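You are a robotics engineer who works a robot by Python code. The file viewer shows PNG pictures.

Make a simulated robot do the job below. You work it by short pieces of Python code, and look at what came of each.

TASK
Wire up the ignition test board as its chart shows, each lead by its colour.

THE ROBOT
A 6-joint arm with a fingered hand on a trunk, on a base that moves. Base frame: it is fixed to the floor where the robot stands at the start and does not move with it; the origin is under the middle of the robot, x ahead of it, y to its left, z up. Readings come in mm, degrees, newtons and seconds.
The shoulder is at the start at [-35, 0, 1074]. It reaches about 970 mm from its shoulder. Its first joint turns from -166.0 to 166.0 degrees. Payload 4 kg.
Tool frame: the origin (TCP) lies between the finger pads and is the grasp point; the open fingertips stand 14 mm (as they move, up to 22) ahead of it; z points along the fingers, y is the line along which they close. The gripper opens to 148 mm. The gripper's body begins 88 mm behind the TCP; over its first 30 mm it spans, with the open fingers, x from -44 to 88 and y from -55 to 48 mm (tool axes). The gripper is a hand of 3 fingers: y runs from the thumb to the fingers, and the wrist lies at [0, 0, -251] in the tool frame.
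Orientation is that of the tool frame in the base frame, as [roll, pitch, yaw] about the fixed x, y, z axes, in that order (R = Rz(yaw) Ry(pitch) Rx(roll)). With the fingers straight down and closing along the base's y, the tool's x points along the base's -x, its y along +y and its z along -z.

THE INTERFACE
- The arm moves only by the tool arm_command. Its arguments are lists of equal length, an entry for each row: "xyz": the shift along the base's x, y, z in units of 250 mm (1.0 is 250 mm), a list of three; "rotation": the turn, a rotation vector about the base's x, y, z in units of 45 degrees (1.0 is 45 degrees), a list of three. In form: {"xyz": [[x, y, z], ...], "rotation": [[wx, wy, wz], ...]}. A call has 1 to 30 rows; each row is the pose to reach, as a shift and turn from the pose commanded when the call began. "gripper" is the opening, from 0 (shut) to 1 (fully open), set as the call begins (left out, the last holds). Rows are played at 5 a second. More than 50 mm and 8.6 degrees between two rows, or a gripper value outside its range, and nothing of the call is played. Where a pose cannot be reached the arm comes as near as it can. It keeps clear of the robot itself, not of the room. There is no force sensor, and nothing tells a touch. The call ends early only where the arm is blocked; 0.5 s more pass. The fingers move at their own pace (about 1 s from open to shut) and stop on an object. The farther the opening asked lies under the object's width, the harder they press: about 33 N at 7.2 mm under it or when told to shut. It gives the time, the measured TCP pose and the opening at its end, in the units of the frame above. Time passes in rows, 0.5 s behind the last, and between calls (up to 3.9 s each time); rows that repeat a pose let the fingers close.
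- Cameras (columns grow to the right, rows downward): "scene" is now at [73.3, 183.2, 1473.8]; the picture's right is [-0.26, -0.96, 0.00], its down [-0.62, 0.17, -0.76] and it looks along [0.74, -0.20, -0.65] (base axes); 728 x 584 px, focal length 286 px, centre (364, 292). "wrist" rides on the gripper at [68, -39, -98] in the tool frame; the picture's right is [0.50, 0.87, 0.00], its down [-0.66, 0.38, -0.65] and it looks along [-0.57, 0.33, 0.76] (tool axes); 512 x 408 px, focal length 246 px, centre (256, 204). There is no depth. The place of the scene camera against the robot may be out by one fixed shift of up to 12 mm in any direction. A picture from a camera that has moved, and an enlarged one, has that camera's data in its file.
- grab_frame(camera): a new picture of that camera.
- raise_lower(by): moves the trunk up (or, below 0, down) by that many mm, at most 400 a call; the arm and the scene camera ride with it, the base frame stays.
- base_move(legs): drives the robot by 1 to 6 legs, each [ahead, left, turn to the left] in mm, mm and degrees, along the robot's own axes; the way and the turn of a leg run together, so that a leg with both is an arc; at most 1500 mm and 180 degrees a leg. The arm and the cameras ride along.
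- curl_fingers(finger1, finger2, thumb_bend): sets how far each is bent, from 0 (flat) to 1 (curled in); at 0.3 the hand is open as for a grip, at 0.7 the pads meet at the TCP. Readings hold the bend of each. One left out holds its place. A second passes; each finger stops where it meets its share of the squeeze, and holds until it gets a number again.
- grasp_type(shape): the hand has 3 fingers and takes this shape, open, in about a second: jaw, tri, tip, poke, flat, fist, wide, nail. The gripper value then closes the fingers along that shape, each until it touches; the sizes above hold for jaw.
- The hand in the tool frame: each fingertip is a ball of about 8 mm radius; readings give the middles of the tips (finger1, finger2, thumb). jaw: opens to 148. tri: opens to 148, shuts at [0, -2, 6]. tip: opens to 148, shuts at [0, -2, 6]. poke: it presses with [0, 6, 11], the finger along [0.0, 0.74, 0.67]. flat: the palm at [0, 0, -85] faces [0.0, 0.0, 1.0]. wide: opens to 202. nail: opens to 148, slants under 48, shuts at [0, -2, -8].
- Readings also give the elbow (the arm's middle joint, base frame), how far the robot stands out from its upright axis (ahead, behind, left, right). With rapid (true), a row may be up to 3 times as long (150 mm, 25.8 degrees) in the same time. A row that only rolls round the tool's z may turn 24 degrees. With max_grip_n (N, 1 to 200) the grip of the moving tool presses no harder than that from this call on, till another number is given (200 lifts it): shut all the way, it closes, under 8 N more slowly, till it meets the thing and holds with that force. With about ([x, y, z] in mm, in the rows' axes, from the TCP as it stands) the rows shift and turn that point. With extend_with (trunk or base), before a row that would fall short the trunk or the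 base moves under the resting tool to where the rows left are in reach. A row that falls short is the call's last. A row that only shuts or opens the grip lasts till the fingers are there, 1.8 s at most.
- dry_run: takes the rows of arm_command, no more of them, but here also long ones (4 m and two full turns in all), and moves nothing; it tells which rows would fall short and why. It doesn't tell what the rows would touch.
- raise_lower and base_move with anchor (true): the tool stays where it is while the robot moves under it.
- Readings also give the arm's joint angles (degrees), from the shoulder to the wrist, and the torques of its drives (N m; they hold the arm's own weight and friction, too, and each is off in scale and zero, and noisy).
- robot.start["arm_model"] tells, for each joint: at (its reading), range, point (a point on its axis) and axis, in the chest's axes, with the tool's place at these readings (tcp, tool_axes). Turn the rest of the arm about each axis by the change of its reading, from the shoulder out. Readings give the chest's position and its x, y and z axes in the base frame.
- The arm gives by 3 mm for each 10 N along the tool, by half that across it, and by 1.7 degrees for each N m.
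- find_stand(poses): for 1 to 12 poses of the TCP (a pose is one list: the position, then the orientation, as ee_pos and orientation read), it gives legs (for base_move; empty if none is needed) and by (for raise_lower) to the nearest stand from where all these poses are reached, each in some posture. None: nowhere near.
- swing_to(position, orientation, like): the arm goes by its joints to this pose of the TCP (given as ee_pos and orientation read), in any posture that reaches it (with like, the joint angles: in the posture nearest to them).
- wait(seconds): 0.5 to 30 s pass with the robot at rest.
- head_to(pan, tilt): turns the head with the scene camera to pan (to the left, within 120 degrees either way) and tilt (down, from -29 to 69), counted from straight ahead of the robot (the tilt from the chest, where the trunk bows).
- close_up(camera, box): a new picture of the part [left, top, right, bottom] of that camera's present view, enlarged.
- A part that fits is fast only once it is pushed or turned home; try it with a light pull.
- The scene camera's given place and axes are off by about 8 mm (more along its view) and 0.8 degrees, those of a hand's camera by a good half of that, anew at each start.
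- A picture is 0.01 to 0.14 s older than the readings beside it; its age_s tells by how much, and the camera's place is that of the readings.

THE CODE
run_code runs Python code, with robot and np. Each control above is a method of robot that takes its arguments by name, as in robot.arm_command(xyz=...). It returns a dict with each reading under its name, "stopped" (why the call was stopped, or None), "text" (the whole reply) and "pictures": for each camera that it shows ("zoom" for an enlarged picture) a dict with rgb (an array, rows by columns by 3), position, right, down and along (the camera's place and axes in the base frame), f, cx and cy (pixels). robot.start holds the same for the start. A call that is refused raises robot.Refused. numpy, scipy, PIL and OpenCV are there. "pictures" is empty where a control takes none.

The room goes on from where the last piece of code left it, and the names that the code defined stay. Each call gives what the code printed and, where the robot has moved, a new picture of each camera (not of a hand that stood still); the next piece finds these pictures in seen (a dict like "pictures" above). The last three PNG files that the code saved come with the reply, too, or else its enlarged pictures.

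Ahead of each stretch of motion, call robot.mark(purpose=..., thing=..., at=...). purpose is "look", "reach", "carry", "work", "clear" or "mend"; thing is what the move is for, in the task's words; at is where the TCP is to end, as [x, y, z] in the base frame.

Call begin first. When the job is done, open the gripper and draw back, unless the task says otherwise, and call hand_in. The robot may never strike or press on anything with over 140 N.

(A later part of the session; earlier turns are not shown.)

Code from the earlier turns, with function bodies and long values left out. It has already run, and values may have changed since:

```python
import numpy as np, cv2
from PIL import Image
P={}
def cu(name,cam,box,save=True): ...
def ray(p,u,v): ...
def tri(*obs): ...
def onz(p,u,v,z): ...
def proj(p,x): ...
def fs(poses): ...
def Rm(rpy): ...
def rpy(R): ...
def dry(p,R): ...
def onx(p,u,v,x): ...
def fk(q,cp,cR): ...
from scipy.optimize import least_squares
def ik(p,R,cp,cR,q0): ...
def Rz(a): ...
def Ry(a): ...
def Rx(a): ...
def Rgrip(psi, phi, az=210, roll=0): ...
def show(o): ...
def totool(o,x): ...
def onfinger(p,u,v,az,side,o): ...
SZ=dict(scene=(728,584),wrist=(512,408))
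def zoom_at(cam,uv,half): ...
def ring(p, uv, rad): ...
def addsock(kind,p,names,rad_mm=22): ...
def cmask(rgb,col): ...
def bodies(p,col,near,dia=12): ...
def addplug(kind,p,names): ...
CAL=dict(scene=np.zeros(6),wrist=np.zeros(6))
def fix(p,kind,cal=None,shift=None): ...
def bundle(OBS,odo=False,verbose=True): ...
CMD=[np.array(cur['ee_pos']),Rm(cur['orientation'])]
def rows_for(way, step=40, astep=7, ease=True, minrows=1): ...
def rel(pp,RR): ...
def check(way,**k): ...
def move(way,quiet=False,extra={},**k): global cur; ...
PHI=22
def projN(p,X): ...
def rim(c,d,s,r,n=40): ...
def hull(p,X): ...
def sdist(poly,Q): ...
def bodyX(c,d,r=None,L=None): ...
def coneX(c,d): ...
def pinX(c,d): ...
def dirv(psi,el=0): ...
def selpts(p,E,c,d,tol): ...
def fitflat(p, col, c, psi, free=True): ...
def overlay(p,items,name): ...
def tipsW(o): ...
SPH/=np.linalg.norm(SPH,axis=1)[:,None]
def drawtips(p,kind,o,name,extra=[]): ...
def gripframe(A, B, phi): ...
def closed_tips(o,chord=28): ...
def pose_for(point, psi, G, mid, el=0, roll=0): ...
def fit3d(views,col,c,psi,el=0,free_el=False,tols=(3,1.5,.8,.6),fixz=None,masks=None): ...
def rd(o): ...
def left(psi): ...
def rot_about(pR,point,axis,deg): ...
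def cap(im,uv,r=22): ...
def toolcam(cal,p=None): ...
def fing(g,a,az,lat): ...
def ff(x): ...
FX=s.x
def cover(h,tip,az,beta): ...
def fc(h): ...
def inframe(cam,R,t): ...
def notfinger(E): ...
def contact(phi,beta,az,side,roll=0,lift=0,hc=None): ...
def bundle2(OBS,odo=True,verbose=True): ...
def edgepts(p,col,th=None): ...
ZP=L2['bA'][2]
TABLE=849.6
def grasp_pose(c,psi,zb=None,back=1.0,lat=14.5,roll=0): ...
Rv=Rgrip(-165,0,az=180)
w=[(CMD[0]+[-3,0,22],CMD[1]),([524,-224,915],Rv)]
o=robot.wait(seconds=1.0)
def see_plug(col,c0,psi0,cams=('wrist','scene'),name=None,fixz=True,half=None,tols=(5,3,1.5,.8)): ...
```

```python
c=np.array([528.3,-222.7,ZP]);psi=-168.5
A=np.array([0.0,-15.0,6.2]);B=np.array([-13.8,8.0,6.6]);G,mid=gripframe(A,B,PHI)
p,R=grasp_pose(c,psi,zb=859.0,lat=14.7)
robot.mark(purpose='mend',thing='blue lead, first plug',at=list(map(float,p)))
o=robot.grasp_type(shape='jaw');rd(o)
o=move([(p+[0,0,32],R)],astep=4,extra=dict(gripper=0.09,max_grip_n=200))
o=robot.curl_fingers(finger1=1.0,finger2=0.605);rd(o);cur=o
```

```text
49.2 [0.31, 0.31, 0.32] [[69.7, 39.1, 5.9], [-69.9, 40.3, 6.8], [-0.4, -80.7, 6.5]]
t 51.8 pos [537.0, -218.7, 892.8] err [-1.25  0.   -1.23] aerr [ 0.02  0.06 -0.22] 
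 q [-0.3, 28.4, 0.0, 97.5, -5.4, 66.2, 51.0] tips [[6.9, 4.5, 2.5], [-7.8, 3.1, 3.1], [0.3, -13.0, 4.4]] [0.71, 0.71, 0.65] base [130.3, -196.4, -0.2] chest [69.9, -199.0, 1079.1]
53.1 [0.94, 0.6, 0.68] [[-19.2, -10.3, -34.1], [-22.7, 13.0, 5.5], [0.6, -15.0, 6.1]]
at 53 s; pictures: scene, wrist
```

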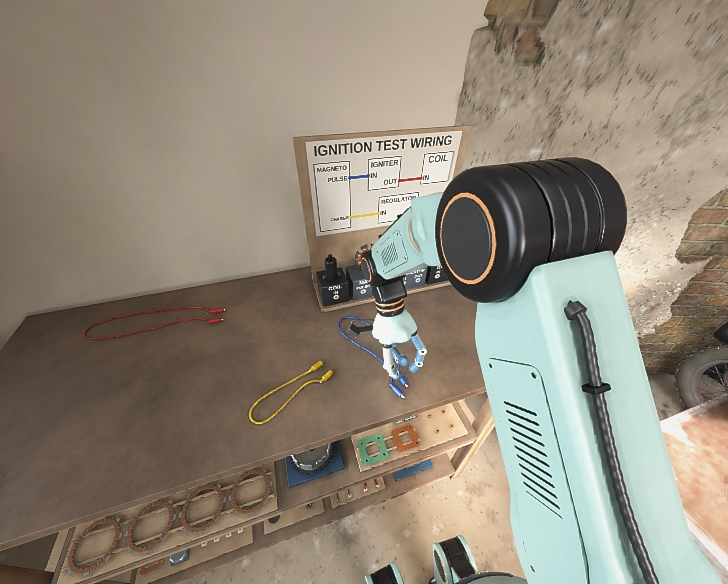

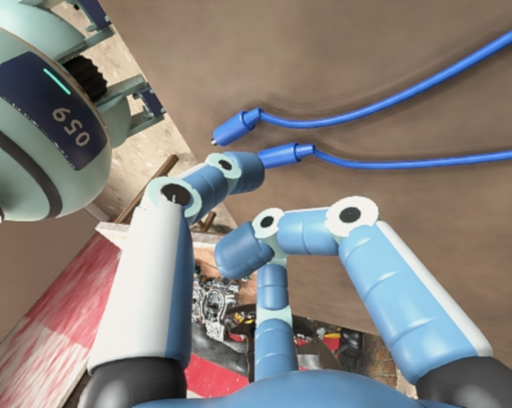

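```python
BOX=[200,130,330,234]
def hz(): return robot.close_up(camera='wrist',box=BOX)['pictures']['zoom']
def thumbcap(p):
    uv=np.array([(225.3-256)/246.3*p['f']+p['cx'],(164.2-204)/246.3*p['f']+p['cy']])
    im=np.pad(p['rgb'],((60,60),(60,60),(0,0)),mode='edge');r=cap(im,(int(uv[0])+60,int(uv[1])+60),50)
    return None if r is None else (r[0]-60)*90/p['f']
def diff(p0,p1,name='c'): Image.fromarray(np.dstack([p0['rgb'][...,1],p1['rgb'][...,1],p1['rgb'][...,1]])).save(name+'.png')
def gripcam(p,origin=None):
    return inframe(toolcam(CAL['wrist'],p),G.T,-G.T@(A if origin is None else origin))
H0=hz();print(thumbcap(H0))
o=move([(p,R)],step=12,extra=dict(max_grip_n=5));print(tipsW(o))
H1=hz();print(thumbcap(H1)-thumbcap(H0));diff(H0,H1)
q=gripcam(H1);r=fit3d([q],'blue',np.array([1,14.7,-3.]),0,tols=(3,2,1,.6));print(r)
for t in (A,np.array(cur['fingertips'][1])): cv2.polylines(q['rgb'],[((hull(q,G.T@(t-A)+8*SPH)-.5)*16).round().astype(np.int32)],True,(255,0,0),1,cv2.LINE_AA,4)
overlay(q,[(r[0][:3],dirv(r[0][3]))],'b');P['s6h']=cu('a','scene',[365,345,445,410])
```

```text
[ 9.45 12.78]
t 54.4 pos [538.9, -219.5, 863.5] err [ 0.65 -0.8   1.47] aerr [ 0.16  0.06 -0.25] 
 q [-0.2, 31.5, 0.0, 97.8, -5.5, 62.7, 51.3] tips [[-18.9, -10.2, -39.8], [-22.7, 13.0, 5.5], [0.6, -15.0, 6.1]] [0.97, 0.6, 0.35] base [130.3, -196.4, -0.2] chest [69.6, -198.9, 1079.1]
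[[ 534.14 -220.97  908.45]
 [ 529.85 -244.65  863.44]
 [ 527.48 -208.43  860.4 ]]
[-0.31 -0.4 ]
(array([ 0.94, 16.07, -4.99, -0.16, -0.  ]), np.float64(0.08824142128859751), [269])
at 54 s; pictures: scene, wrist, c.png, b.png, a.png
```

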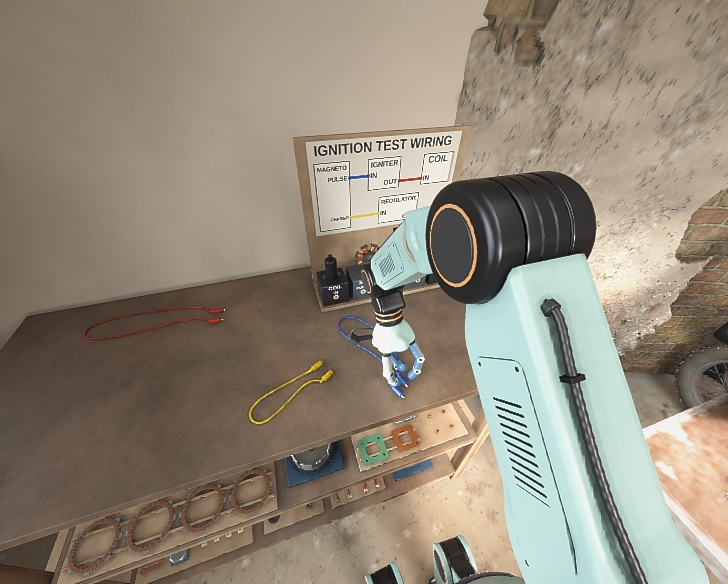

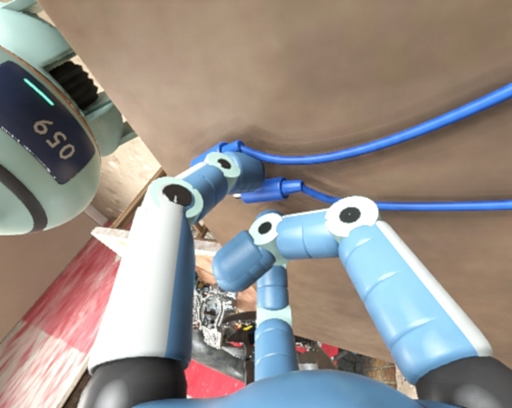

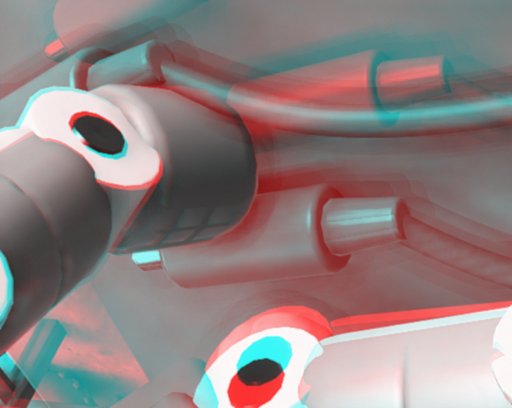

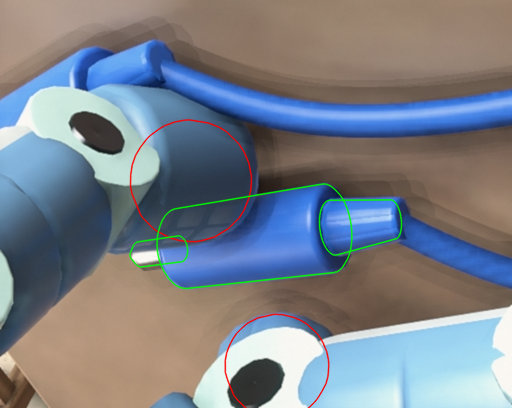

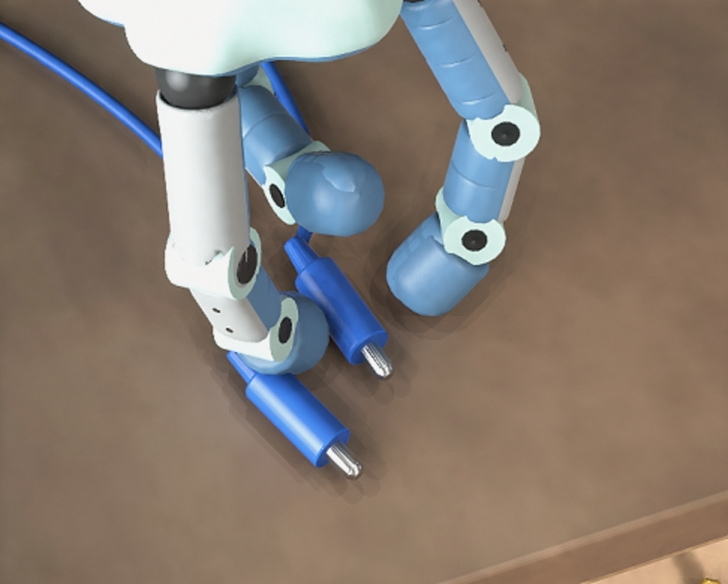

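```python
print(cur['joint torques'])
o=move([(CMD[0]+[0,0,-2],CMD[1])]);print(tipsW(o));print(o['joint torques'])
H2=hz();print(thumbcap(H2)-thumbcap(H0));diff(H1,H2)
def inhand(H,col='blue',c0=(1,14.7,-3.),psi0=0,el0=0,free_el=False,tols=(3,2,1,.6)):
    q=gripcam(H);r=fit3d([q],col,np.array(c0,float),psi0,el0,free_el=free_el,tols=tols);print('plug from thumb',r)
    q['rgb']=q['rgb'].copy()
    for t in (A,np.array(cur['fingertips'][1])): cv2.polylines(q['rgb'],[((hull(q,G.T@(t-A)+8*SPH)-.5)*16).round().astype(np.int32)],True,(255,0,0),1,cv2.LINE_AA,4)
    overlay(q,[(r[0][:3],dirv(r[0][3],r[0][4]))],'b');return r[0]
inhand(H2);S0=P['s6h'];P['s6h']=cu('a','scene',[365,345,445,410]);diff(S0,P['s6h'],'a')
```

```text
[0.44, -22.38, 0.4, -3.97, -0.03, -0.24, -0.03]
t 55.1 pos [538.7, -219.4, 863.2] err [ 0.45 -0.7   3.17] aerr [ 0.36  0.12 -0.42] 
 q [-0.2, 31.5, 0.0, 97.8, -5.4, 62.8, 51.2] tips [[-18.9, -10.7, -41.4], [-22.7, 13.0, 5.5], [0.6, -15.0, 6.1]] [0.98, 0.6, 0.35] base [130.3, -196.4, -0.2] chest [69.4, -198.9, 1079.1]
[[ 534.25 -220.51  909.73]
 [ 529.58 -244.53  863.06]
 [ 527.31 -208.28  860.15]]
[0.35, -19.98, 0.23, -4.19, 0.02, -0.65, 0.03]
[-0.36 -0.4 ]
plug from thumb (array([ 0.85, 16.22, -4.71, -0.03, -0.  ]), np.float64(0.11143690266177375), [278])
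at 55 s; pictures: scene, wrist, c.png, b.png, a.png
```

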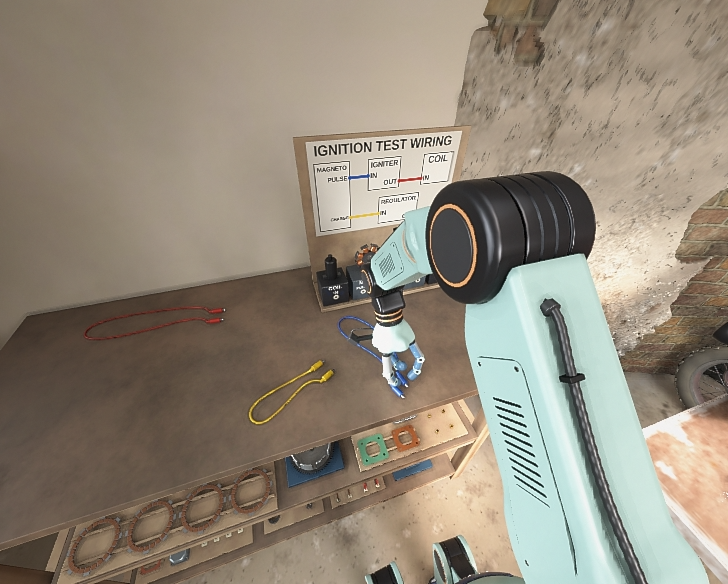

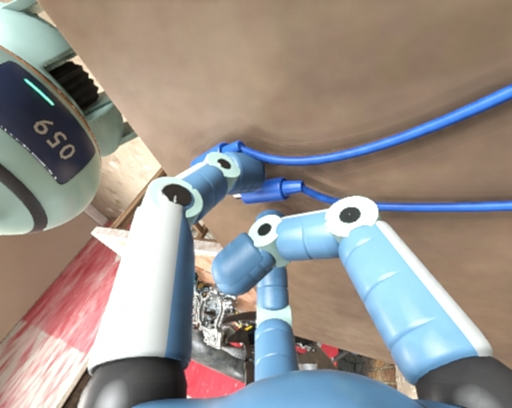

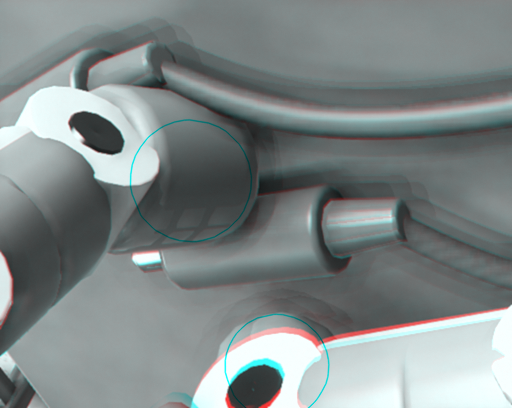

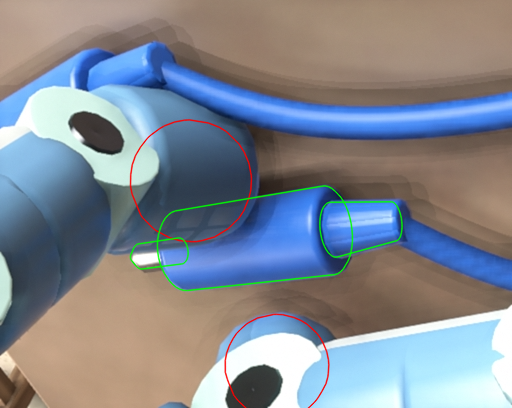

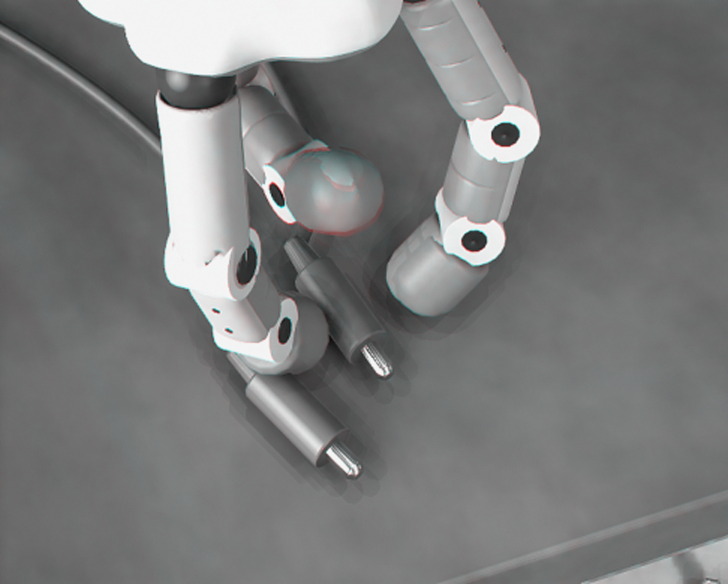

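```python
th=CMD[0]+CMD[1]@A
p2,R2=rot_about(CMD,th,dirv(psi),-1.5)
o=move([(p2+[0,0,2.3]+1.5*left(psi),R2)])
o=robot.curl_fingers(finger2=0.69);rd(o)
o=robot.wait(seconds=0.8);rd(o);cur=o;print(tipsW(o))
H3=hz();print(thumbcap(H3)-thumbcap(H0));diff(H2,H3);inhand(H3);P['s6h']=cu('a','scene',[365,345,445,410])
```

```text
t 55.8 pos [538.6, -221.1, 863.6] err [ 0.03 -0.85  1.6 ] aerr [-0.01  0.06 -0.34] 
 q [0.5, 31.6, 0.0, 97.5, -4.2, 63.0, 49.5] tips [[-19.1, -11.8, -43.6], [-22.7, 13.0, 5.5], [0.6, -15.0, 6.1]] [0.99, 0.6, 0.34] base [130.3, -196.4, -0.2] chest [69.7, -198.7, 1079.0]
57.1 [1.0, 0.63, 0.34] [[-18.1, -11.1, -45.2], [-16.2, 9.9, 5.8], [0.6, -15.0, 6.1]]
57.9 [1.0, 0.64, 0.34] [[-18.1, -11.1, -45.2], [-16.8, 8.9, 6.6], [0.6, -15.0, 6.1]]
[[ 535.17 -220.58  914.36]
 [ 529.69 -237.93  861.89]
 [ 526.38 -208.55  861.69]]
[-0.25 -0.44]
plug from thumb (array([ 0.47, 13.82, -4.45, -0.49, -0.  ]), np.float64(0.16057209025517288), [265])
at 58 s; pictures: scene, wrist, c.png, b.png, a.png
```

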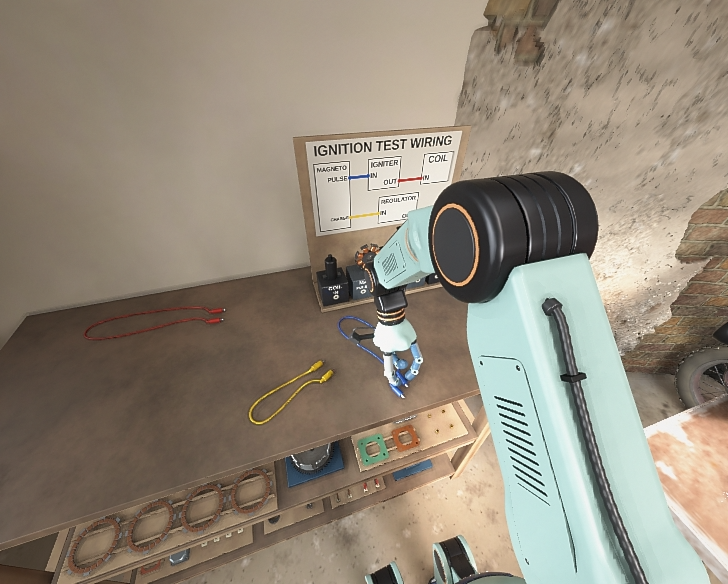

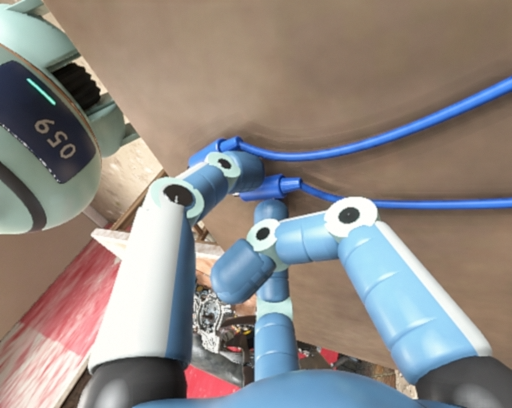

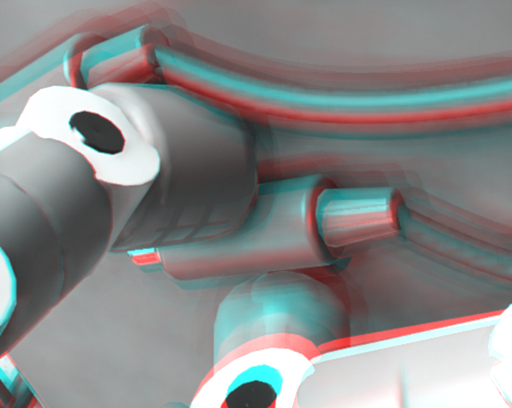

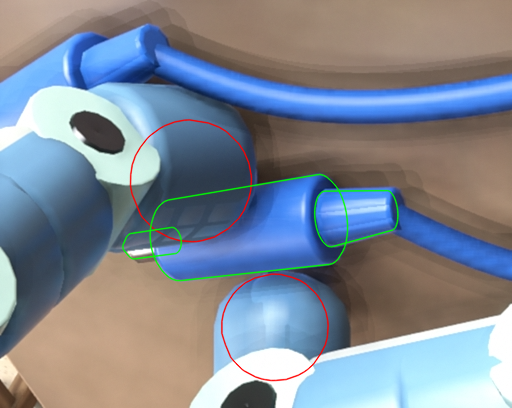

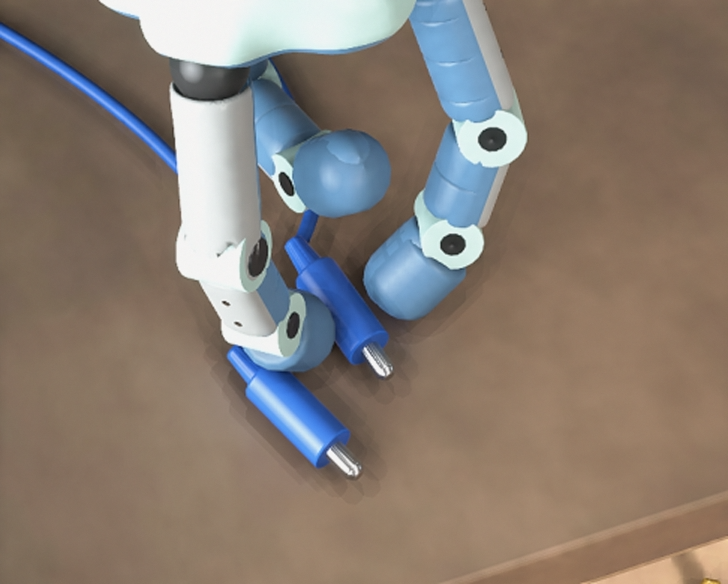

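```python
o=robot.wait(seconds=1.0);rd(o);cur=o;print(tipsW(o),o['ee_pos'],o['joint torques'])
H4=hz();print(thumbcap(H4)-thumbcap(H0));diff(H3,H4);inhand(H4);S0=P['s6h'];P['s6h']=cu('a','scene',[365,345,445,410]);diff(S0,P['s6h'],'a')
```

```text
58.9 [1.0, 0.65, 0.34] [[-18.1, -11.1, -45.2], [-14.8, 9.4, 6.5], [-0.5, -15.1, 7.4]]
[[ 535.13 -220.34  914.66]
 [ 531.32 -236.67  861.53]
 [ 524.98 -209.01  861.18]] [537.7, -219.4, 864.8] [0.37, -21.97, 0.44, -4.19, -0.1, -0.21, 0.0]
[ 0.22 -0.35]
plug from thumb (array([ 0.73, 14.5 , -5.14, -0.36, -0.  ]), np.float64(0.15340001395289196), [215])
at 59 s; pictures: scene, wrist, c.png, b.png, a.png
```

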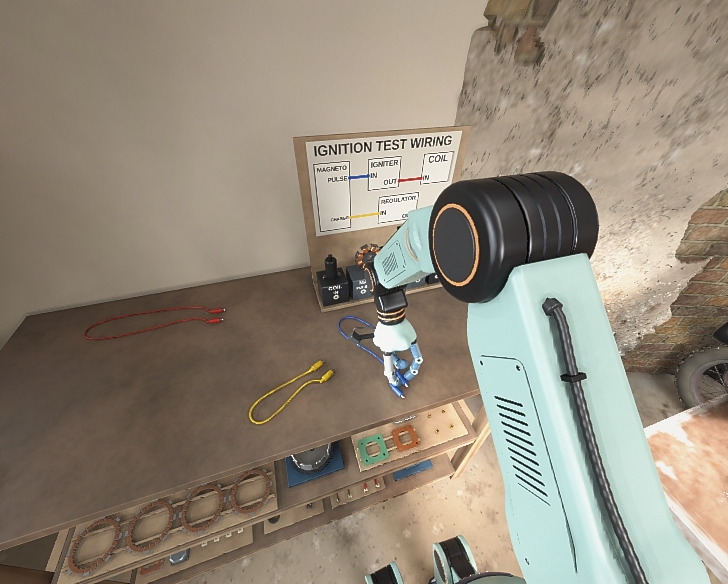

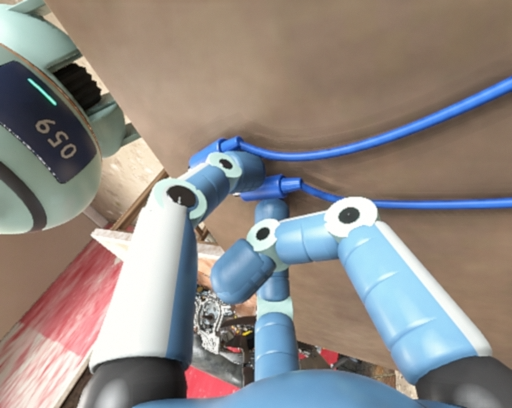

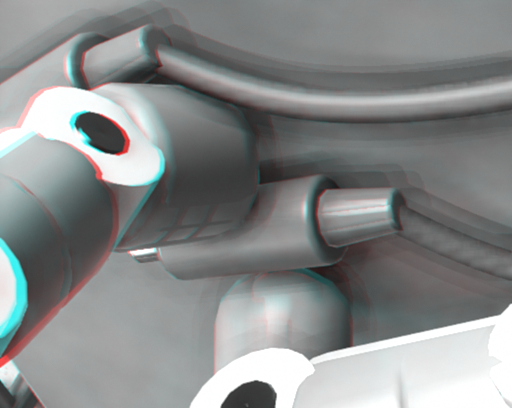

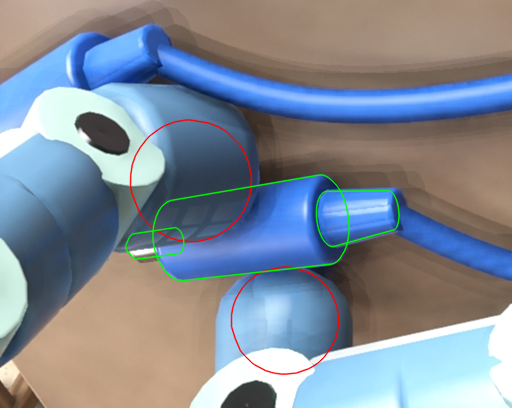

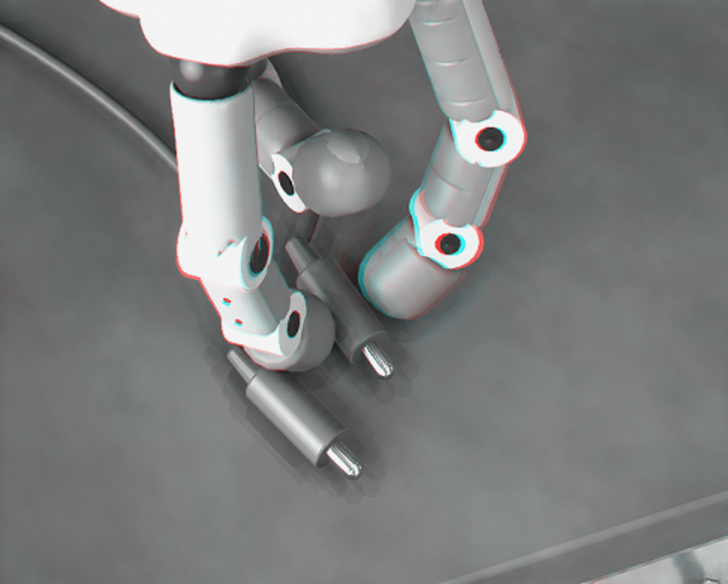

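```python
o=robot.wait(seconds=1.5);rd(o);cur=o;print(tipsW(o),o['ee_pos'],o['joint torques'])
H5=hz();print(thumbcap(H5)-thumbcap(H0));diff(H4,H5);inhand(H5);S0=P['s6h'];P['s6h']=cu('a','scene',[365,345,445,410]);diff(S0,P['s6h'],'a')
```

```text
60.4 [1.0, 0.65, 0.34] [[-18.1, -11.1, -45.2], [-14.8, 9.4, 6.5], [-0.5, -15.1, 7.4]]
[[ 535.13 -220.34  914.66]
 [ 531.32 -236.67  861.53]
 [ 524.98 -209.01  861.18]] [537.7, -219.4, 864.8] [0.12, -21.72, 0.34, -4.06, -0.07, -0.21, -0.01]
[ 0.22 -0.35]
plug from thumb (array([ 0.59, 14.4 , -5.02, -0.53, -0.  ]), np.float64(0.14751818589814278), [214])
at 60 s; pictures: scene, wrist, c.png, b.png, a.png
```

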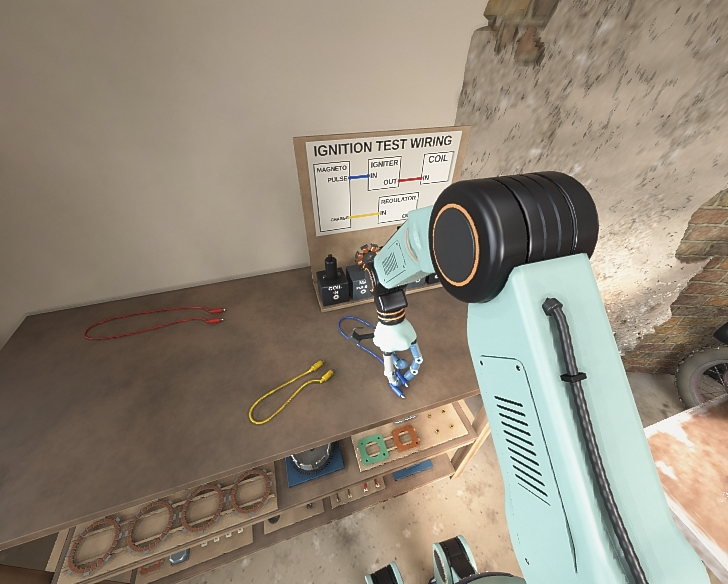

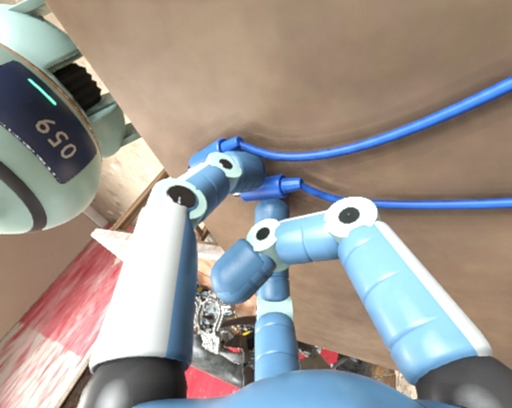

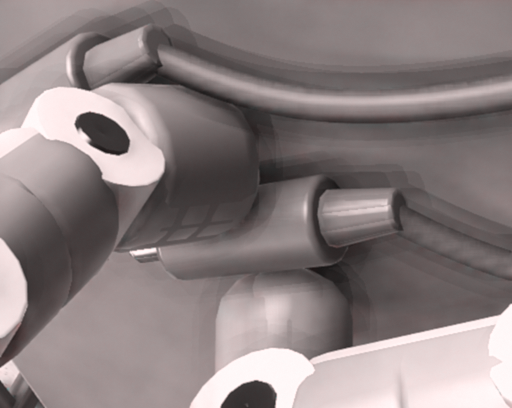

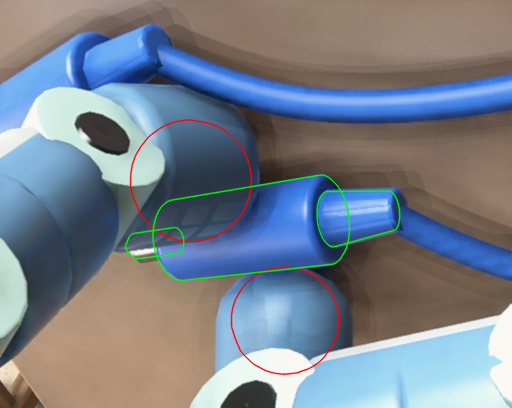

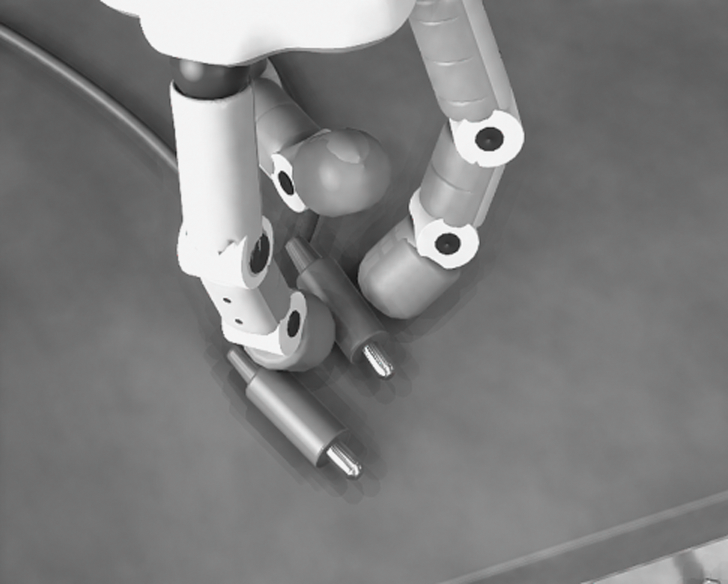

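```python
o=robot.arm_command(xyz=[[0,0,1.2/250]]+[[0,0,2.3/250]]*6,rotation=[[0,0,0]]*7);CMD[0]=CMD[0]+[0,0,2.3];rd(o);cur=o;print(tipsW(o),o['ee_pos'],CMD[0],o['joint torques'])
H6=hz();print(thumbcap(H6)-thumbcap(H0));diff(H5,H6);inhand(H6);S0=P['s6h'];P['s6h']=cu('a','scene',[365,345,445,410]);diff(S0,P['s6h'],'a')
```

```text
61.8 [1.0, 0.65, 0.34] [[-18.1, -11.1, -45.2], [-14.8, 9.4, 6.5], [-0.5, -15.1, 7.4]]
[[ 536.04 -219.82  913.97]
 [ 532.2  -236.27  860.87]
 [ 525.89 -208.6   860.45]] [538.6, -219.0, 864.1] [ 538.57 -220.25  864.3 ] [-0.14, -24.48, 0.44, -4.56, -0.05, 0.25, -0.03]
[ 0.2 -0.4]
plug from thumb (array([ 0.86, 14.24, -5.55, -0.65, -0.  ]), np.float64(0.12843621222576393), [233])
at 62 s; pictures: scene, wrist, c.png, b.png, a.png
```

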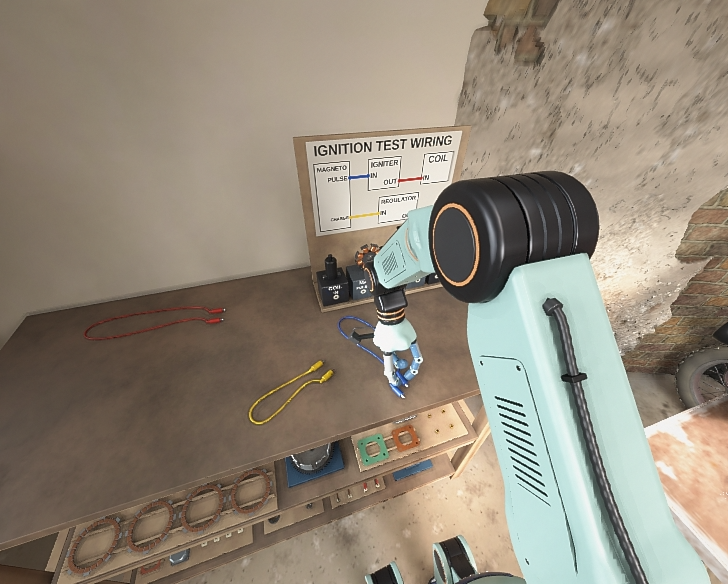

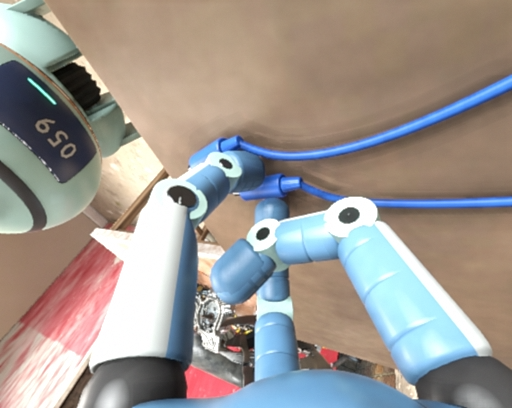

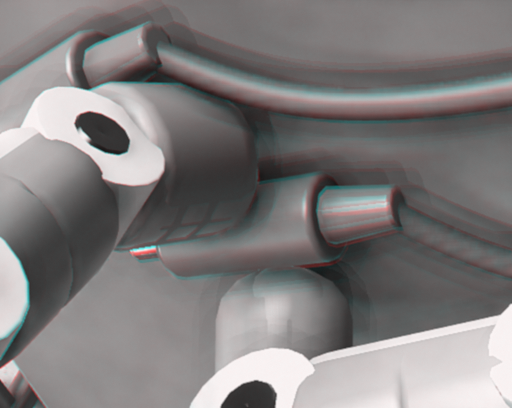

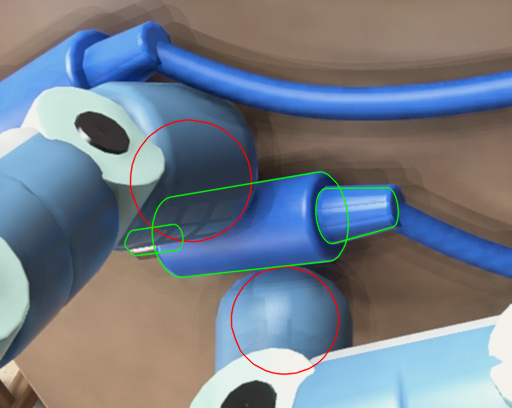

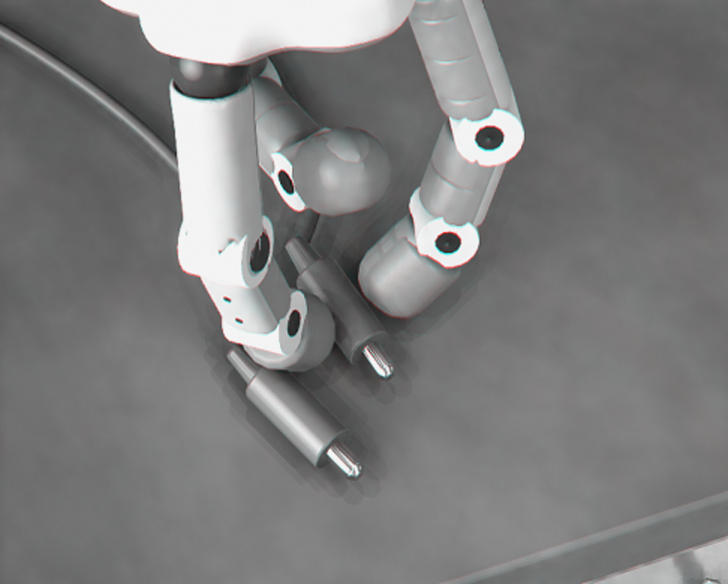

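```python
o=robot.curl_fingers(finger2=0.69);rd(o)
o=robot.wait(seconds=0.8);rd(o);cur=o;print(tipsW(o),o['ee_pos'],CMD[0],o['joint torques'])
H7=hz();print(thumbcap(H7)-thumbcap(H0));diff(H6,H7);inhand(H7);S0=P['s6h'];P['s6h']=cu('a','scene',[365,345,445,410]);diff(S0,P['s6h'],'a')
```

```text
62.7 [1.0, 0.66, 0.34] [[-18.1, -11.1, -45.2], [-13.1, 6.8, 6.8], [-0.5, -15.1, 7.4]]
63.5 [1.0, 0.66, 0.34] [[-18.1, -11.1, -45.2], [-11.9, 6.5, 8.4], [-0.5, -15.1, 7.4]]
[[ 536.04 -221.11  914.17]
 [ 531.63 -233.74  859.01]
 [ 525.87 -210.04  860.63]] [538.6, -220.4, 864.3] [ 538.57 -220.25  864.3 ] [-0.42, -23.05, 0.16, -3.99, 0.2, 0.09, -0.05]
[ 0.05 -0.51]
plug from thumb (array([ -0.95,   9.2 , -21.65, -10.76,   0.  ]), np.float64(0.31999239780907657), [152])
at 64 s; pictures: scene, wrist, c.png, b.png, a.png
```

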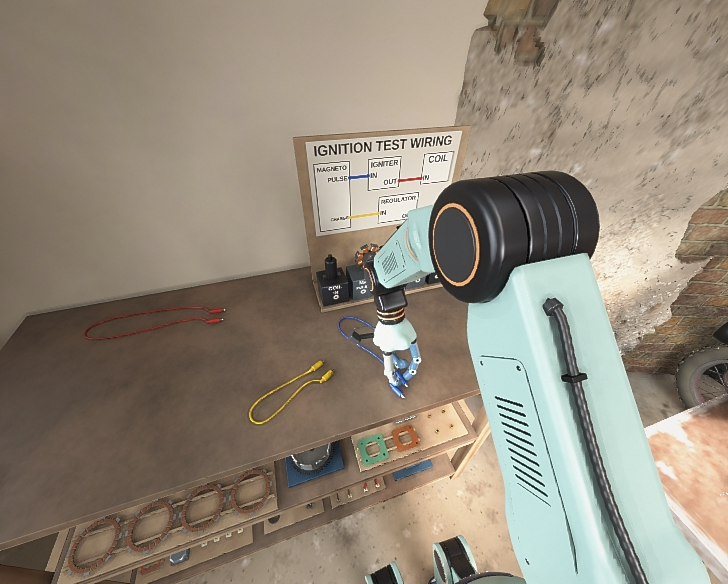

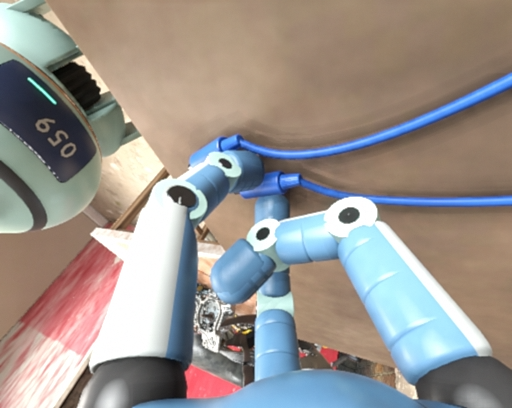

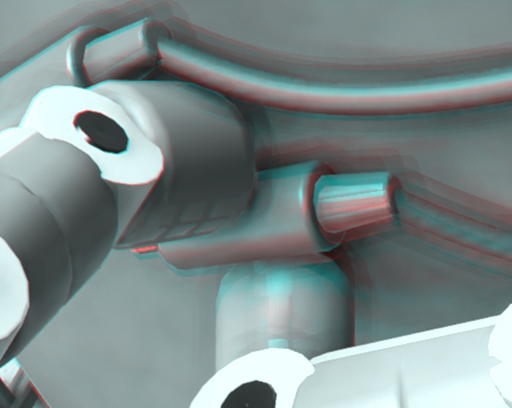

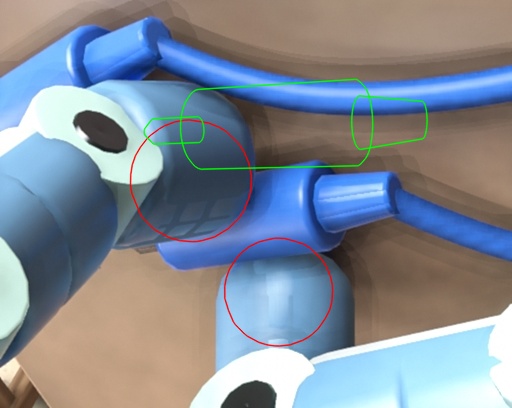

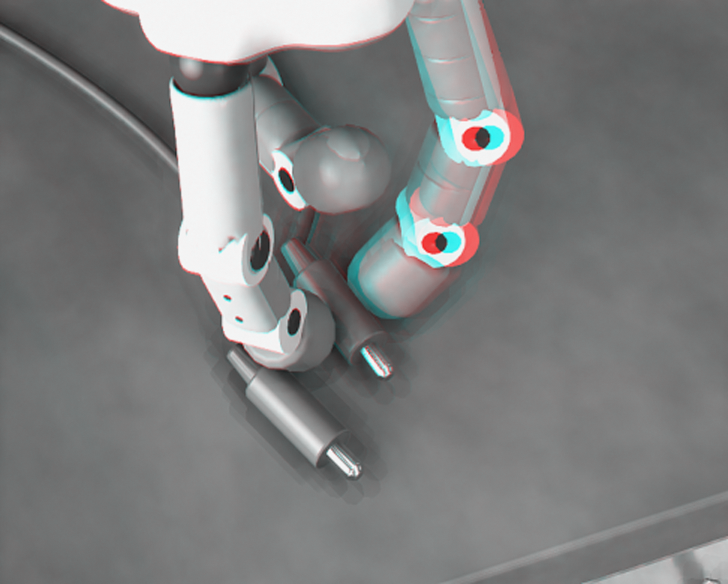

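```python
robot.mark(purpose='carry',thing='blue lead, first plug',at=list(map(float,CMD[0]+[0,0,8])))
o=move([(CMD[0]+[0,0,8],CMD[1])],step=8)
H8=hz();diff(H7,H8);Image.fromarray(H8['rgb']).save('b.png');S0=P['s6h'];P['s6h']=cu('a','scene',[365,345,445,410])
```

```text
t 64.2 pos [537.0, -220.0, 871.3] err [-1.57  0.25 -1.  ] aerr [-0.15  0.07 -0.31] 
 q [0.5, 30.6, 0.0, 97.6, -4.4, 63.9, 49.6] tips [[-18.1, -11.1, -45.2], [-10.7, 6.9, 6.6], [-0.6, -15.2, 8.0]] [1.0, 0.67, 0.33] base [130.3, -196.4, -0.2] chest [69.9, -198.9, 1079.1]
at 64 s; pictures: scene, wrist, c.png, b.png, a.png
```

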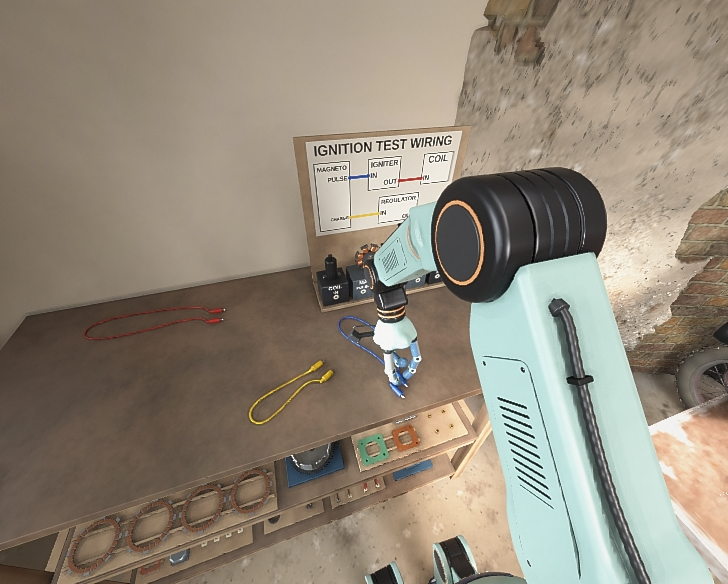

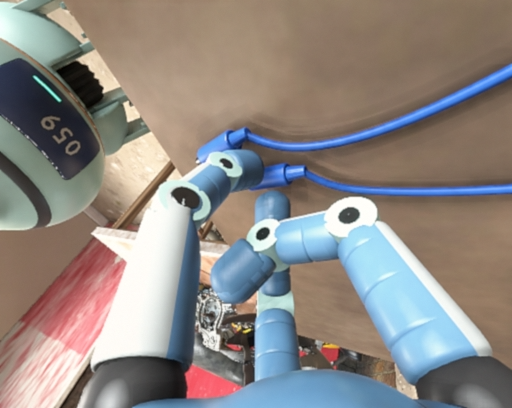

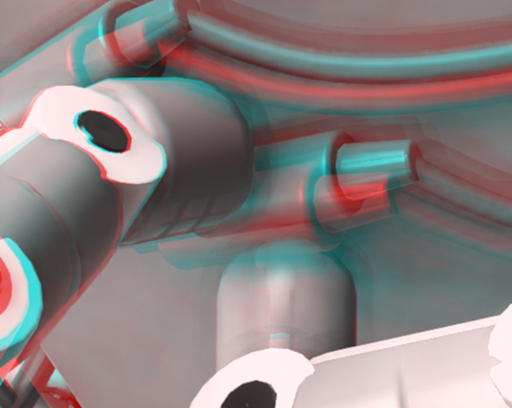

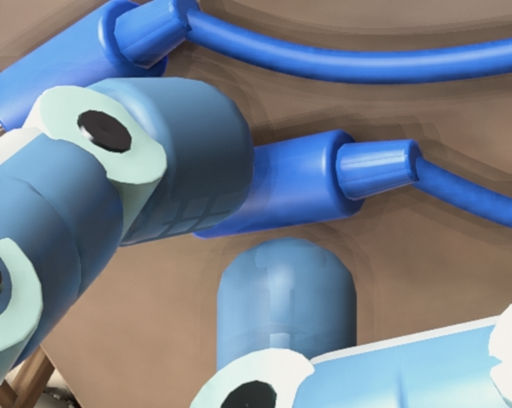

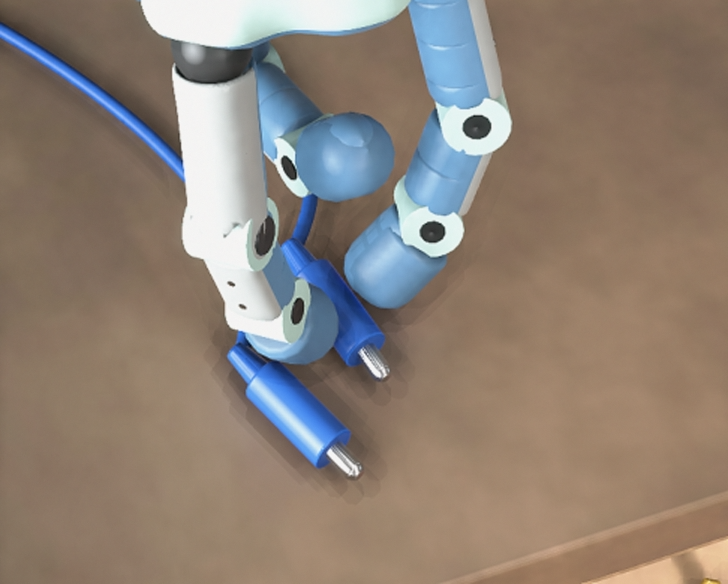

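```python
robot.mark(purpose='mend',thing='blue lead, first plug',at=[545,-262,866])
p0=CMD[0].copy()
o=move([(p0+[0,0,-7.3],CMD[1])],step=8)
o=move([(p0+[6,-42,-7.3],CMD[1])],step=14)
Rv=Rgrip(psi,0,az=210)
o=move([(CMD[0]+[0,0,18],CMD[1]),([533,-265,900],Rv)],step=20,extra=dict(max_grip_n=200))
rr=see_plug('blue',np.array([534,-264,ZP]),-168,tols=(8,5,3,1.5,.8))
```

```text
t 64.9 pos [536.9, -220.7, 865.9] err [-1.67 -0.45  0.9 ] aerr [-0.15  0.07 -0.31] 
 q [0.5, 31.3, 0.0, 97.6, -4.4, 63.2, 49.6] tips [[-18.1, -11.1, -45.2], [-11.6, 6.5, 6.9], [0.7, -15.7, 8.9]] [1.0, 0.67, 0.33] base [130.3, -196.4, -0.2] chest [69.8, -199.0, 1079.1]
t 66.4 pos [544.8, -262.7, 864.9] err [ 0.23 -0.45 -0.1 ] aerr [-0.09  0.13 -0.34] 
 q [5.1, 32.4, 0.0, 95.5, -5.3, 64.0, 45.4] tips [[-18.1, -11.1, -45.2], [-10.0, 6.1, 7.0], [0.1, -16.8, 8.9]] [1.0, 0.68, 0.32] base [130.3, -196.4, -0.2] chest [69.8, -198.8, 1079.1]
t 67.9 pos [532.5, -266.3, 900.7] err [-0.5 -1.3  0.7] aerr [-0.   0.  -0.1] 
 q [9.1, 15.5, 0.0, 116.3, 2.4, 38.8, 37.7] tips [[-18.1, -11.1, -45.2], [-7.9, 5.5, 6.2], [0.5, -15.8, 9.3]] [1.0, 0.69, 0.32] base [130.3, -196.4, -0.2] chest [69.7, -199.0, 1079.1]
wrist [ 535.21 -260.83  855.73 -156.7    -0.  ] 0.11 [146]
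scene [ 534.35 -261.56  855.73 -158.21   -0.  ] 0.23 [50]
at 68 s; pictures: scene, wrist, b.png, a.png
```

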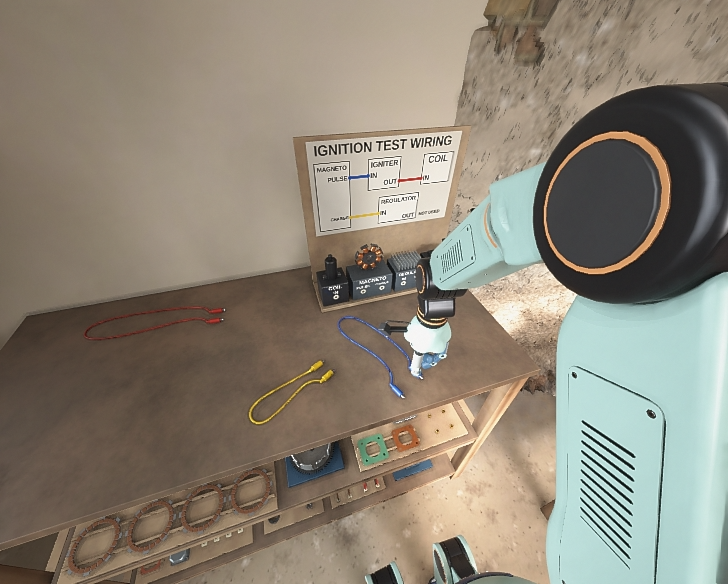

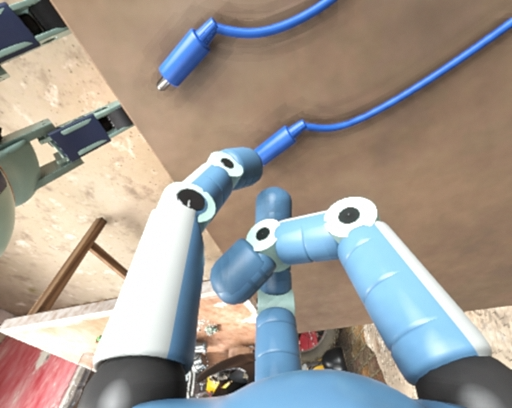

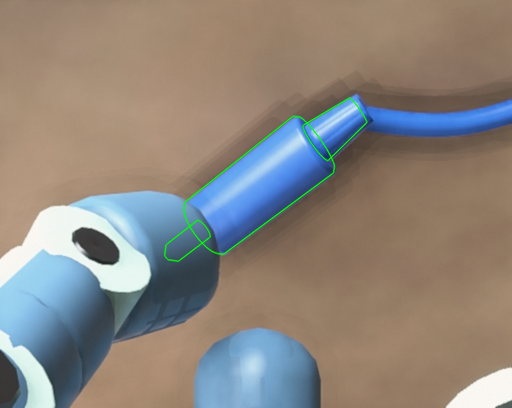

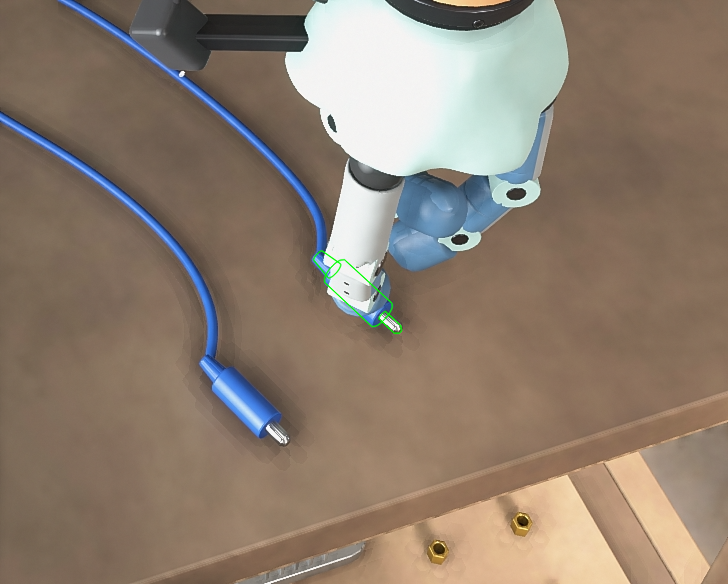

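```python
def fingerpose(az,tip,pip,dip,a0=(-20,20,85)):
    cam=toolcam(CAL['wrist']);g=FX[6:13];tip=np.array(tip)
    n=np.array([-np.sin(np.radians(az)),np.cos(np.radians(az)),0]);e=np.array([n[1],-n[0],0])
    def f(a):
        P1,P2,P3,n_=fing(g,a,az,0);s=np.sign(n@cam['position'])
        return np.r_[(proj(cam,P1+s*n*g[5])-pip)/1.2,(proj(cam,P2+s*n*g[6])-dip)/.7,(P3-tip)/.7]
    s=least_squares(f,a0);P1,P2,P3,_=fing(g,s.x,az,0)
    print('angles',s.x,'PIP',P1@e,P1[2],'DIP',P2@e,P2[2],'tip',P3@e,P3[2],'cost',s.cost)
fingerpose(270,(-0.5,-19,-7.9),(128,186),(204,164));fingerpose(30,(15.4,8.9,-8.1),(447,189),(358,165))
```

```text
angles [-23.39  32.52  72.29] PIP 58.33220928717614 -43.5991864842372 DIP 39.81261413135511 -14.546751203118298 tip 18.413177940264134 -7.712592424674791 cost 1.083940732785409
angles [-23.74  30.71  75.52] PIP 58.60636403569734 -43.71874916764163 DIP 41.01182956439967 -14.096936980717114 tip 19.260988703091108 -8.480664432880722 cost 7.318178021418837
at 68 s; pictures: none, as the robot has not moved
```

```python
c=np.array([534.9,-261.1,ZP]);psi=-157.0
q=fix(seen['wrist'],'wrist')
for uv in [(303,125),(320,127),(340,125),(360,118),(400,98),(450,63)]:
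    x=onz(q,*uv,TABLE+2.5);print(x,(Rz(psi).T@(x-c))[:2])
def topview(p,kind,c,psi,half=90,z=None,name='c',sc=4):
    q=fix(p,kind);n=2*half*sc;g=(np.arange(n)+.5)/sc-half
    Y,X=np.meshgrid(-g,-g);W=np.stack([X,Y,np.zeros_like(X)],-1)@Rz(psi).T+np.r_[c[:2],z or TABLE+3]
    U=projN(q,W)-.5;im=cv2.remap(p['rgb'],U[...,0].astype(np.float32),U[...,1].astype(np.float32),cv2.INTER_CUBIC)
    for k in range(-half//10*10,half,10):
        for j in range(-half//10*10,half,10): cv2.circle(im,(int((k+half)*sc),int((j+half)*sc)),1 if (k or j) else 3,(255,255,255),-1)
    Image.fromarray(im).save(name+'.png');return im
_=topview(seen['wrist'],'wrist',c,psi)
```

```text
[ 555.88 -254.23  852.1 ] [-22.     1.87]
[ 565.7  -258.75  852.1 ] [-29.27   9.87]
[ 577.66 -261.26  852.1 ] [-39.3   16.86]
[ 589.63 -260.51  852.1 ] [-50.61  20.84]
[ 612.07 -255.49  852.1 ] [-73.23  24.99]
[ 636.22 -244.6   852.1 ] [-99.72  24.4 ]
at 68 s; pictures: c.png
```

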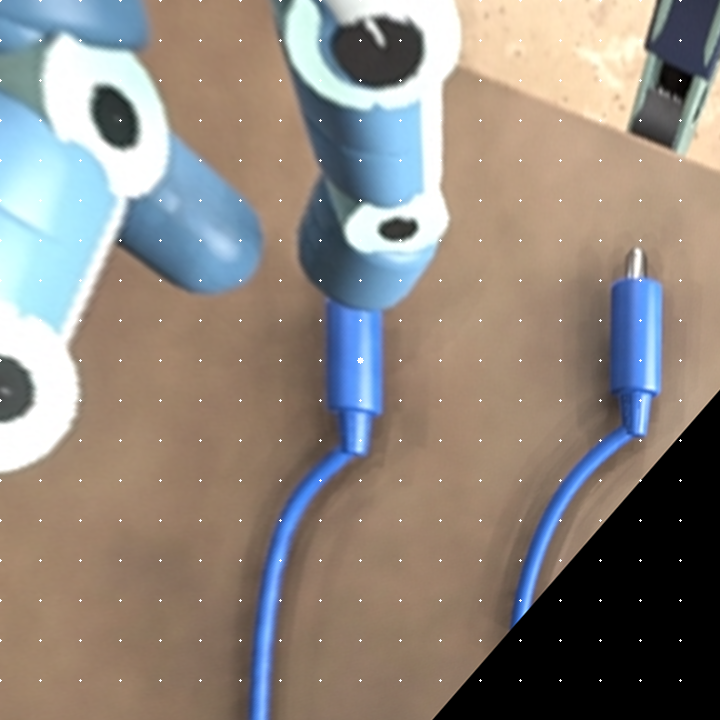

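```python
Rv=Rgrip(psi,0,az=210);pc=c-14*dirv(psi);pc[2]=853.5
robot.mark(purpose='mend',thing='blue lead, first plug',at=list(map(float,pc)))
o=robot.grasp_type(shape='nail');rd(o)
o=move([(pc+[0,0,25],Rv)],step=4,extra=dict(gripper=28/148,max_grip_n=200));print(o['joint torques'])
BOX=[170,110,370,270];H0=hz()
q=fix(H0,'wrist');r=fit3d([q],'blue',c,psi,fixz=ZP);print(r);overlay(q,[(r[0][:3],dirv(r[0][3]))],'b')
```

```text
68.8 [0.34, 0.31, 0.31] [[63.9, 36.7, 8.8], [-69.0, 39.7, 7.2], [-0.3, -78.5, 8.2]]
t 70.9 pos [547.2, -256.4, 878.3] err [-0.59 -0.77 -0.2 ] aerr [ 0.28  0.04 -0.2 ] 
 q [7.6, 19.4, 0.0, 114.3, 2.5, 36.7, 27.7] tips [[18.9, 11.6, -7.5], [-18.5, 10.8, -8.3], [0.1, -24.0, -7.9]] [0.67, 0.67, 0.53] base [130.3, -196.5, -0.2] chest [69.9, -199.0, 1079.1]
[1.05, -21.33, 0.5, -4.29, 0.0, -0.12, -0.02]
(array([ 535.38, -261.13,  855.72, -157.24,    0.  ]), np.float64(0.1256857784363993), [170])
at 71 s; pictures: scene, wrist, b.png
```

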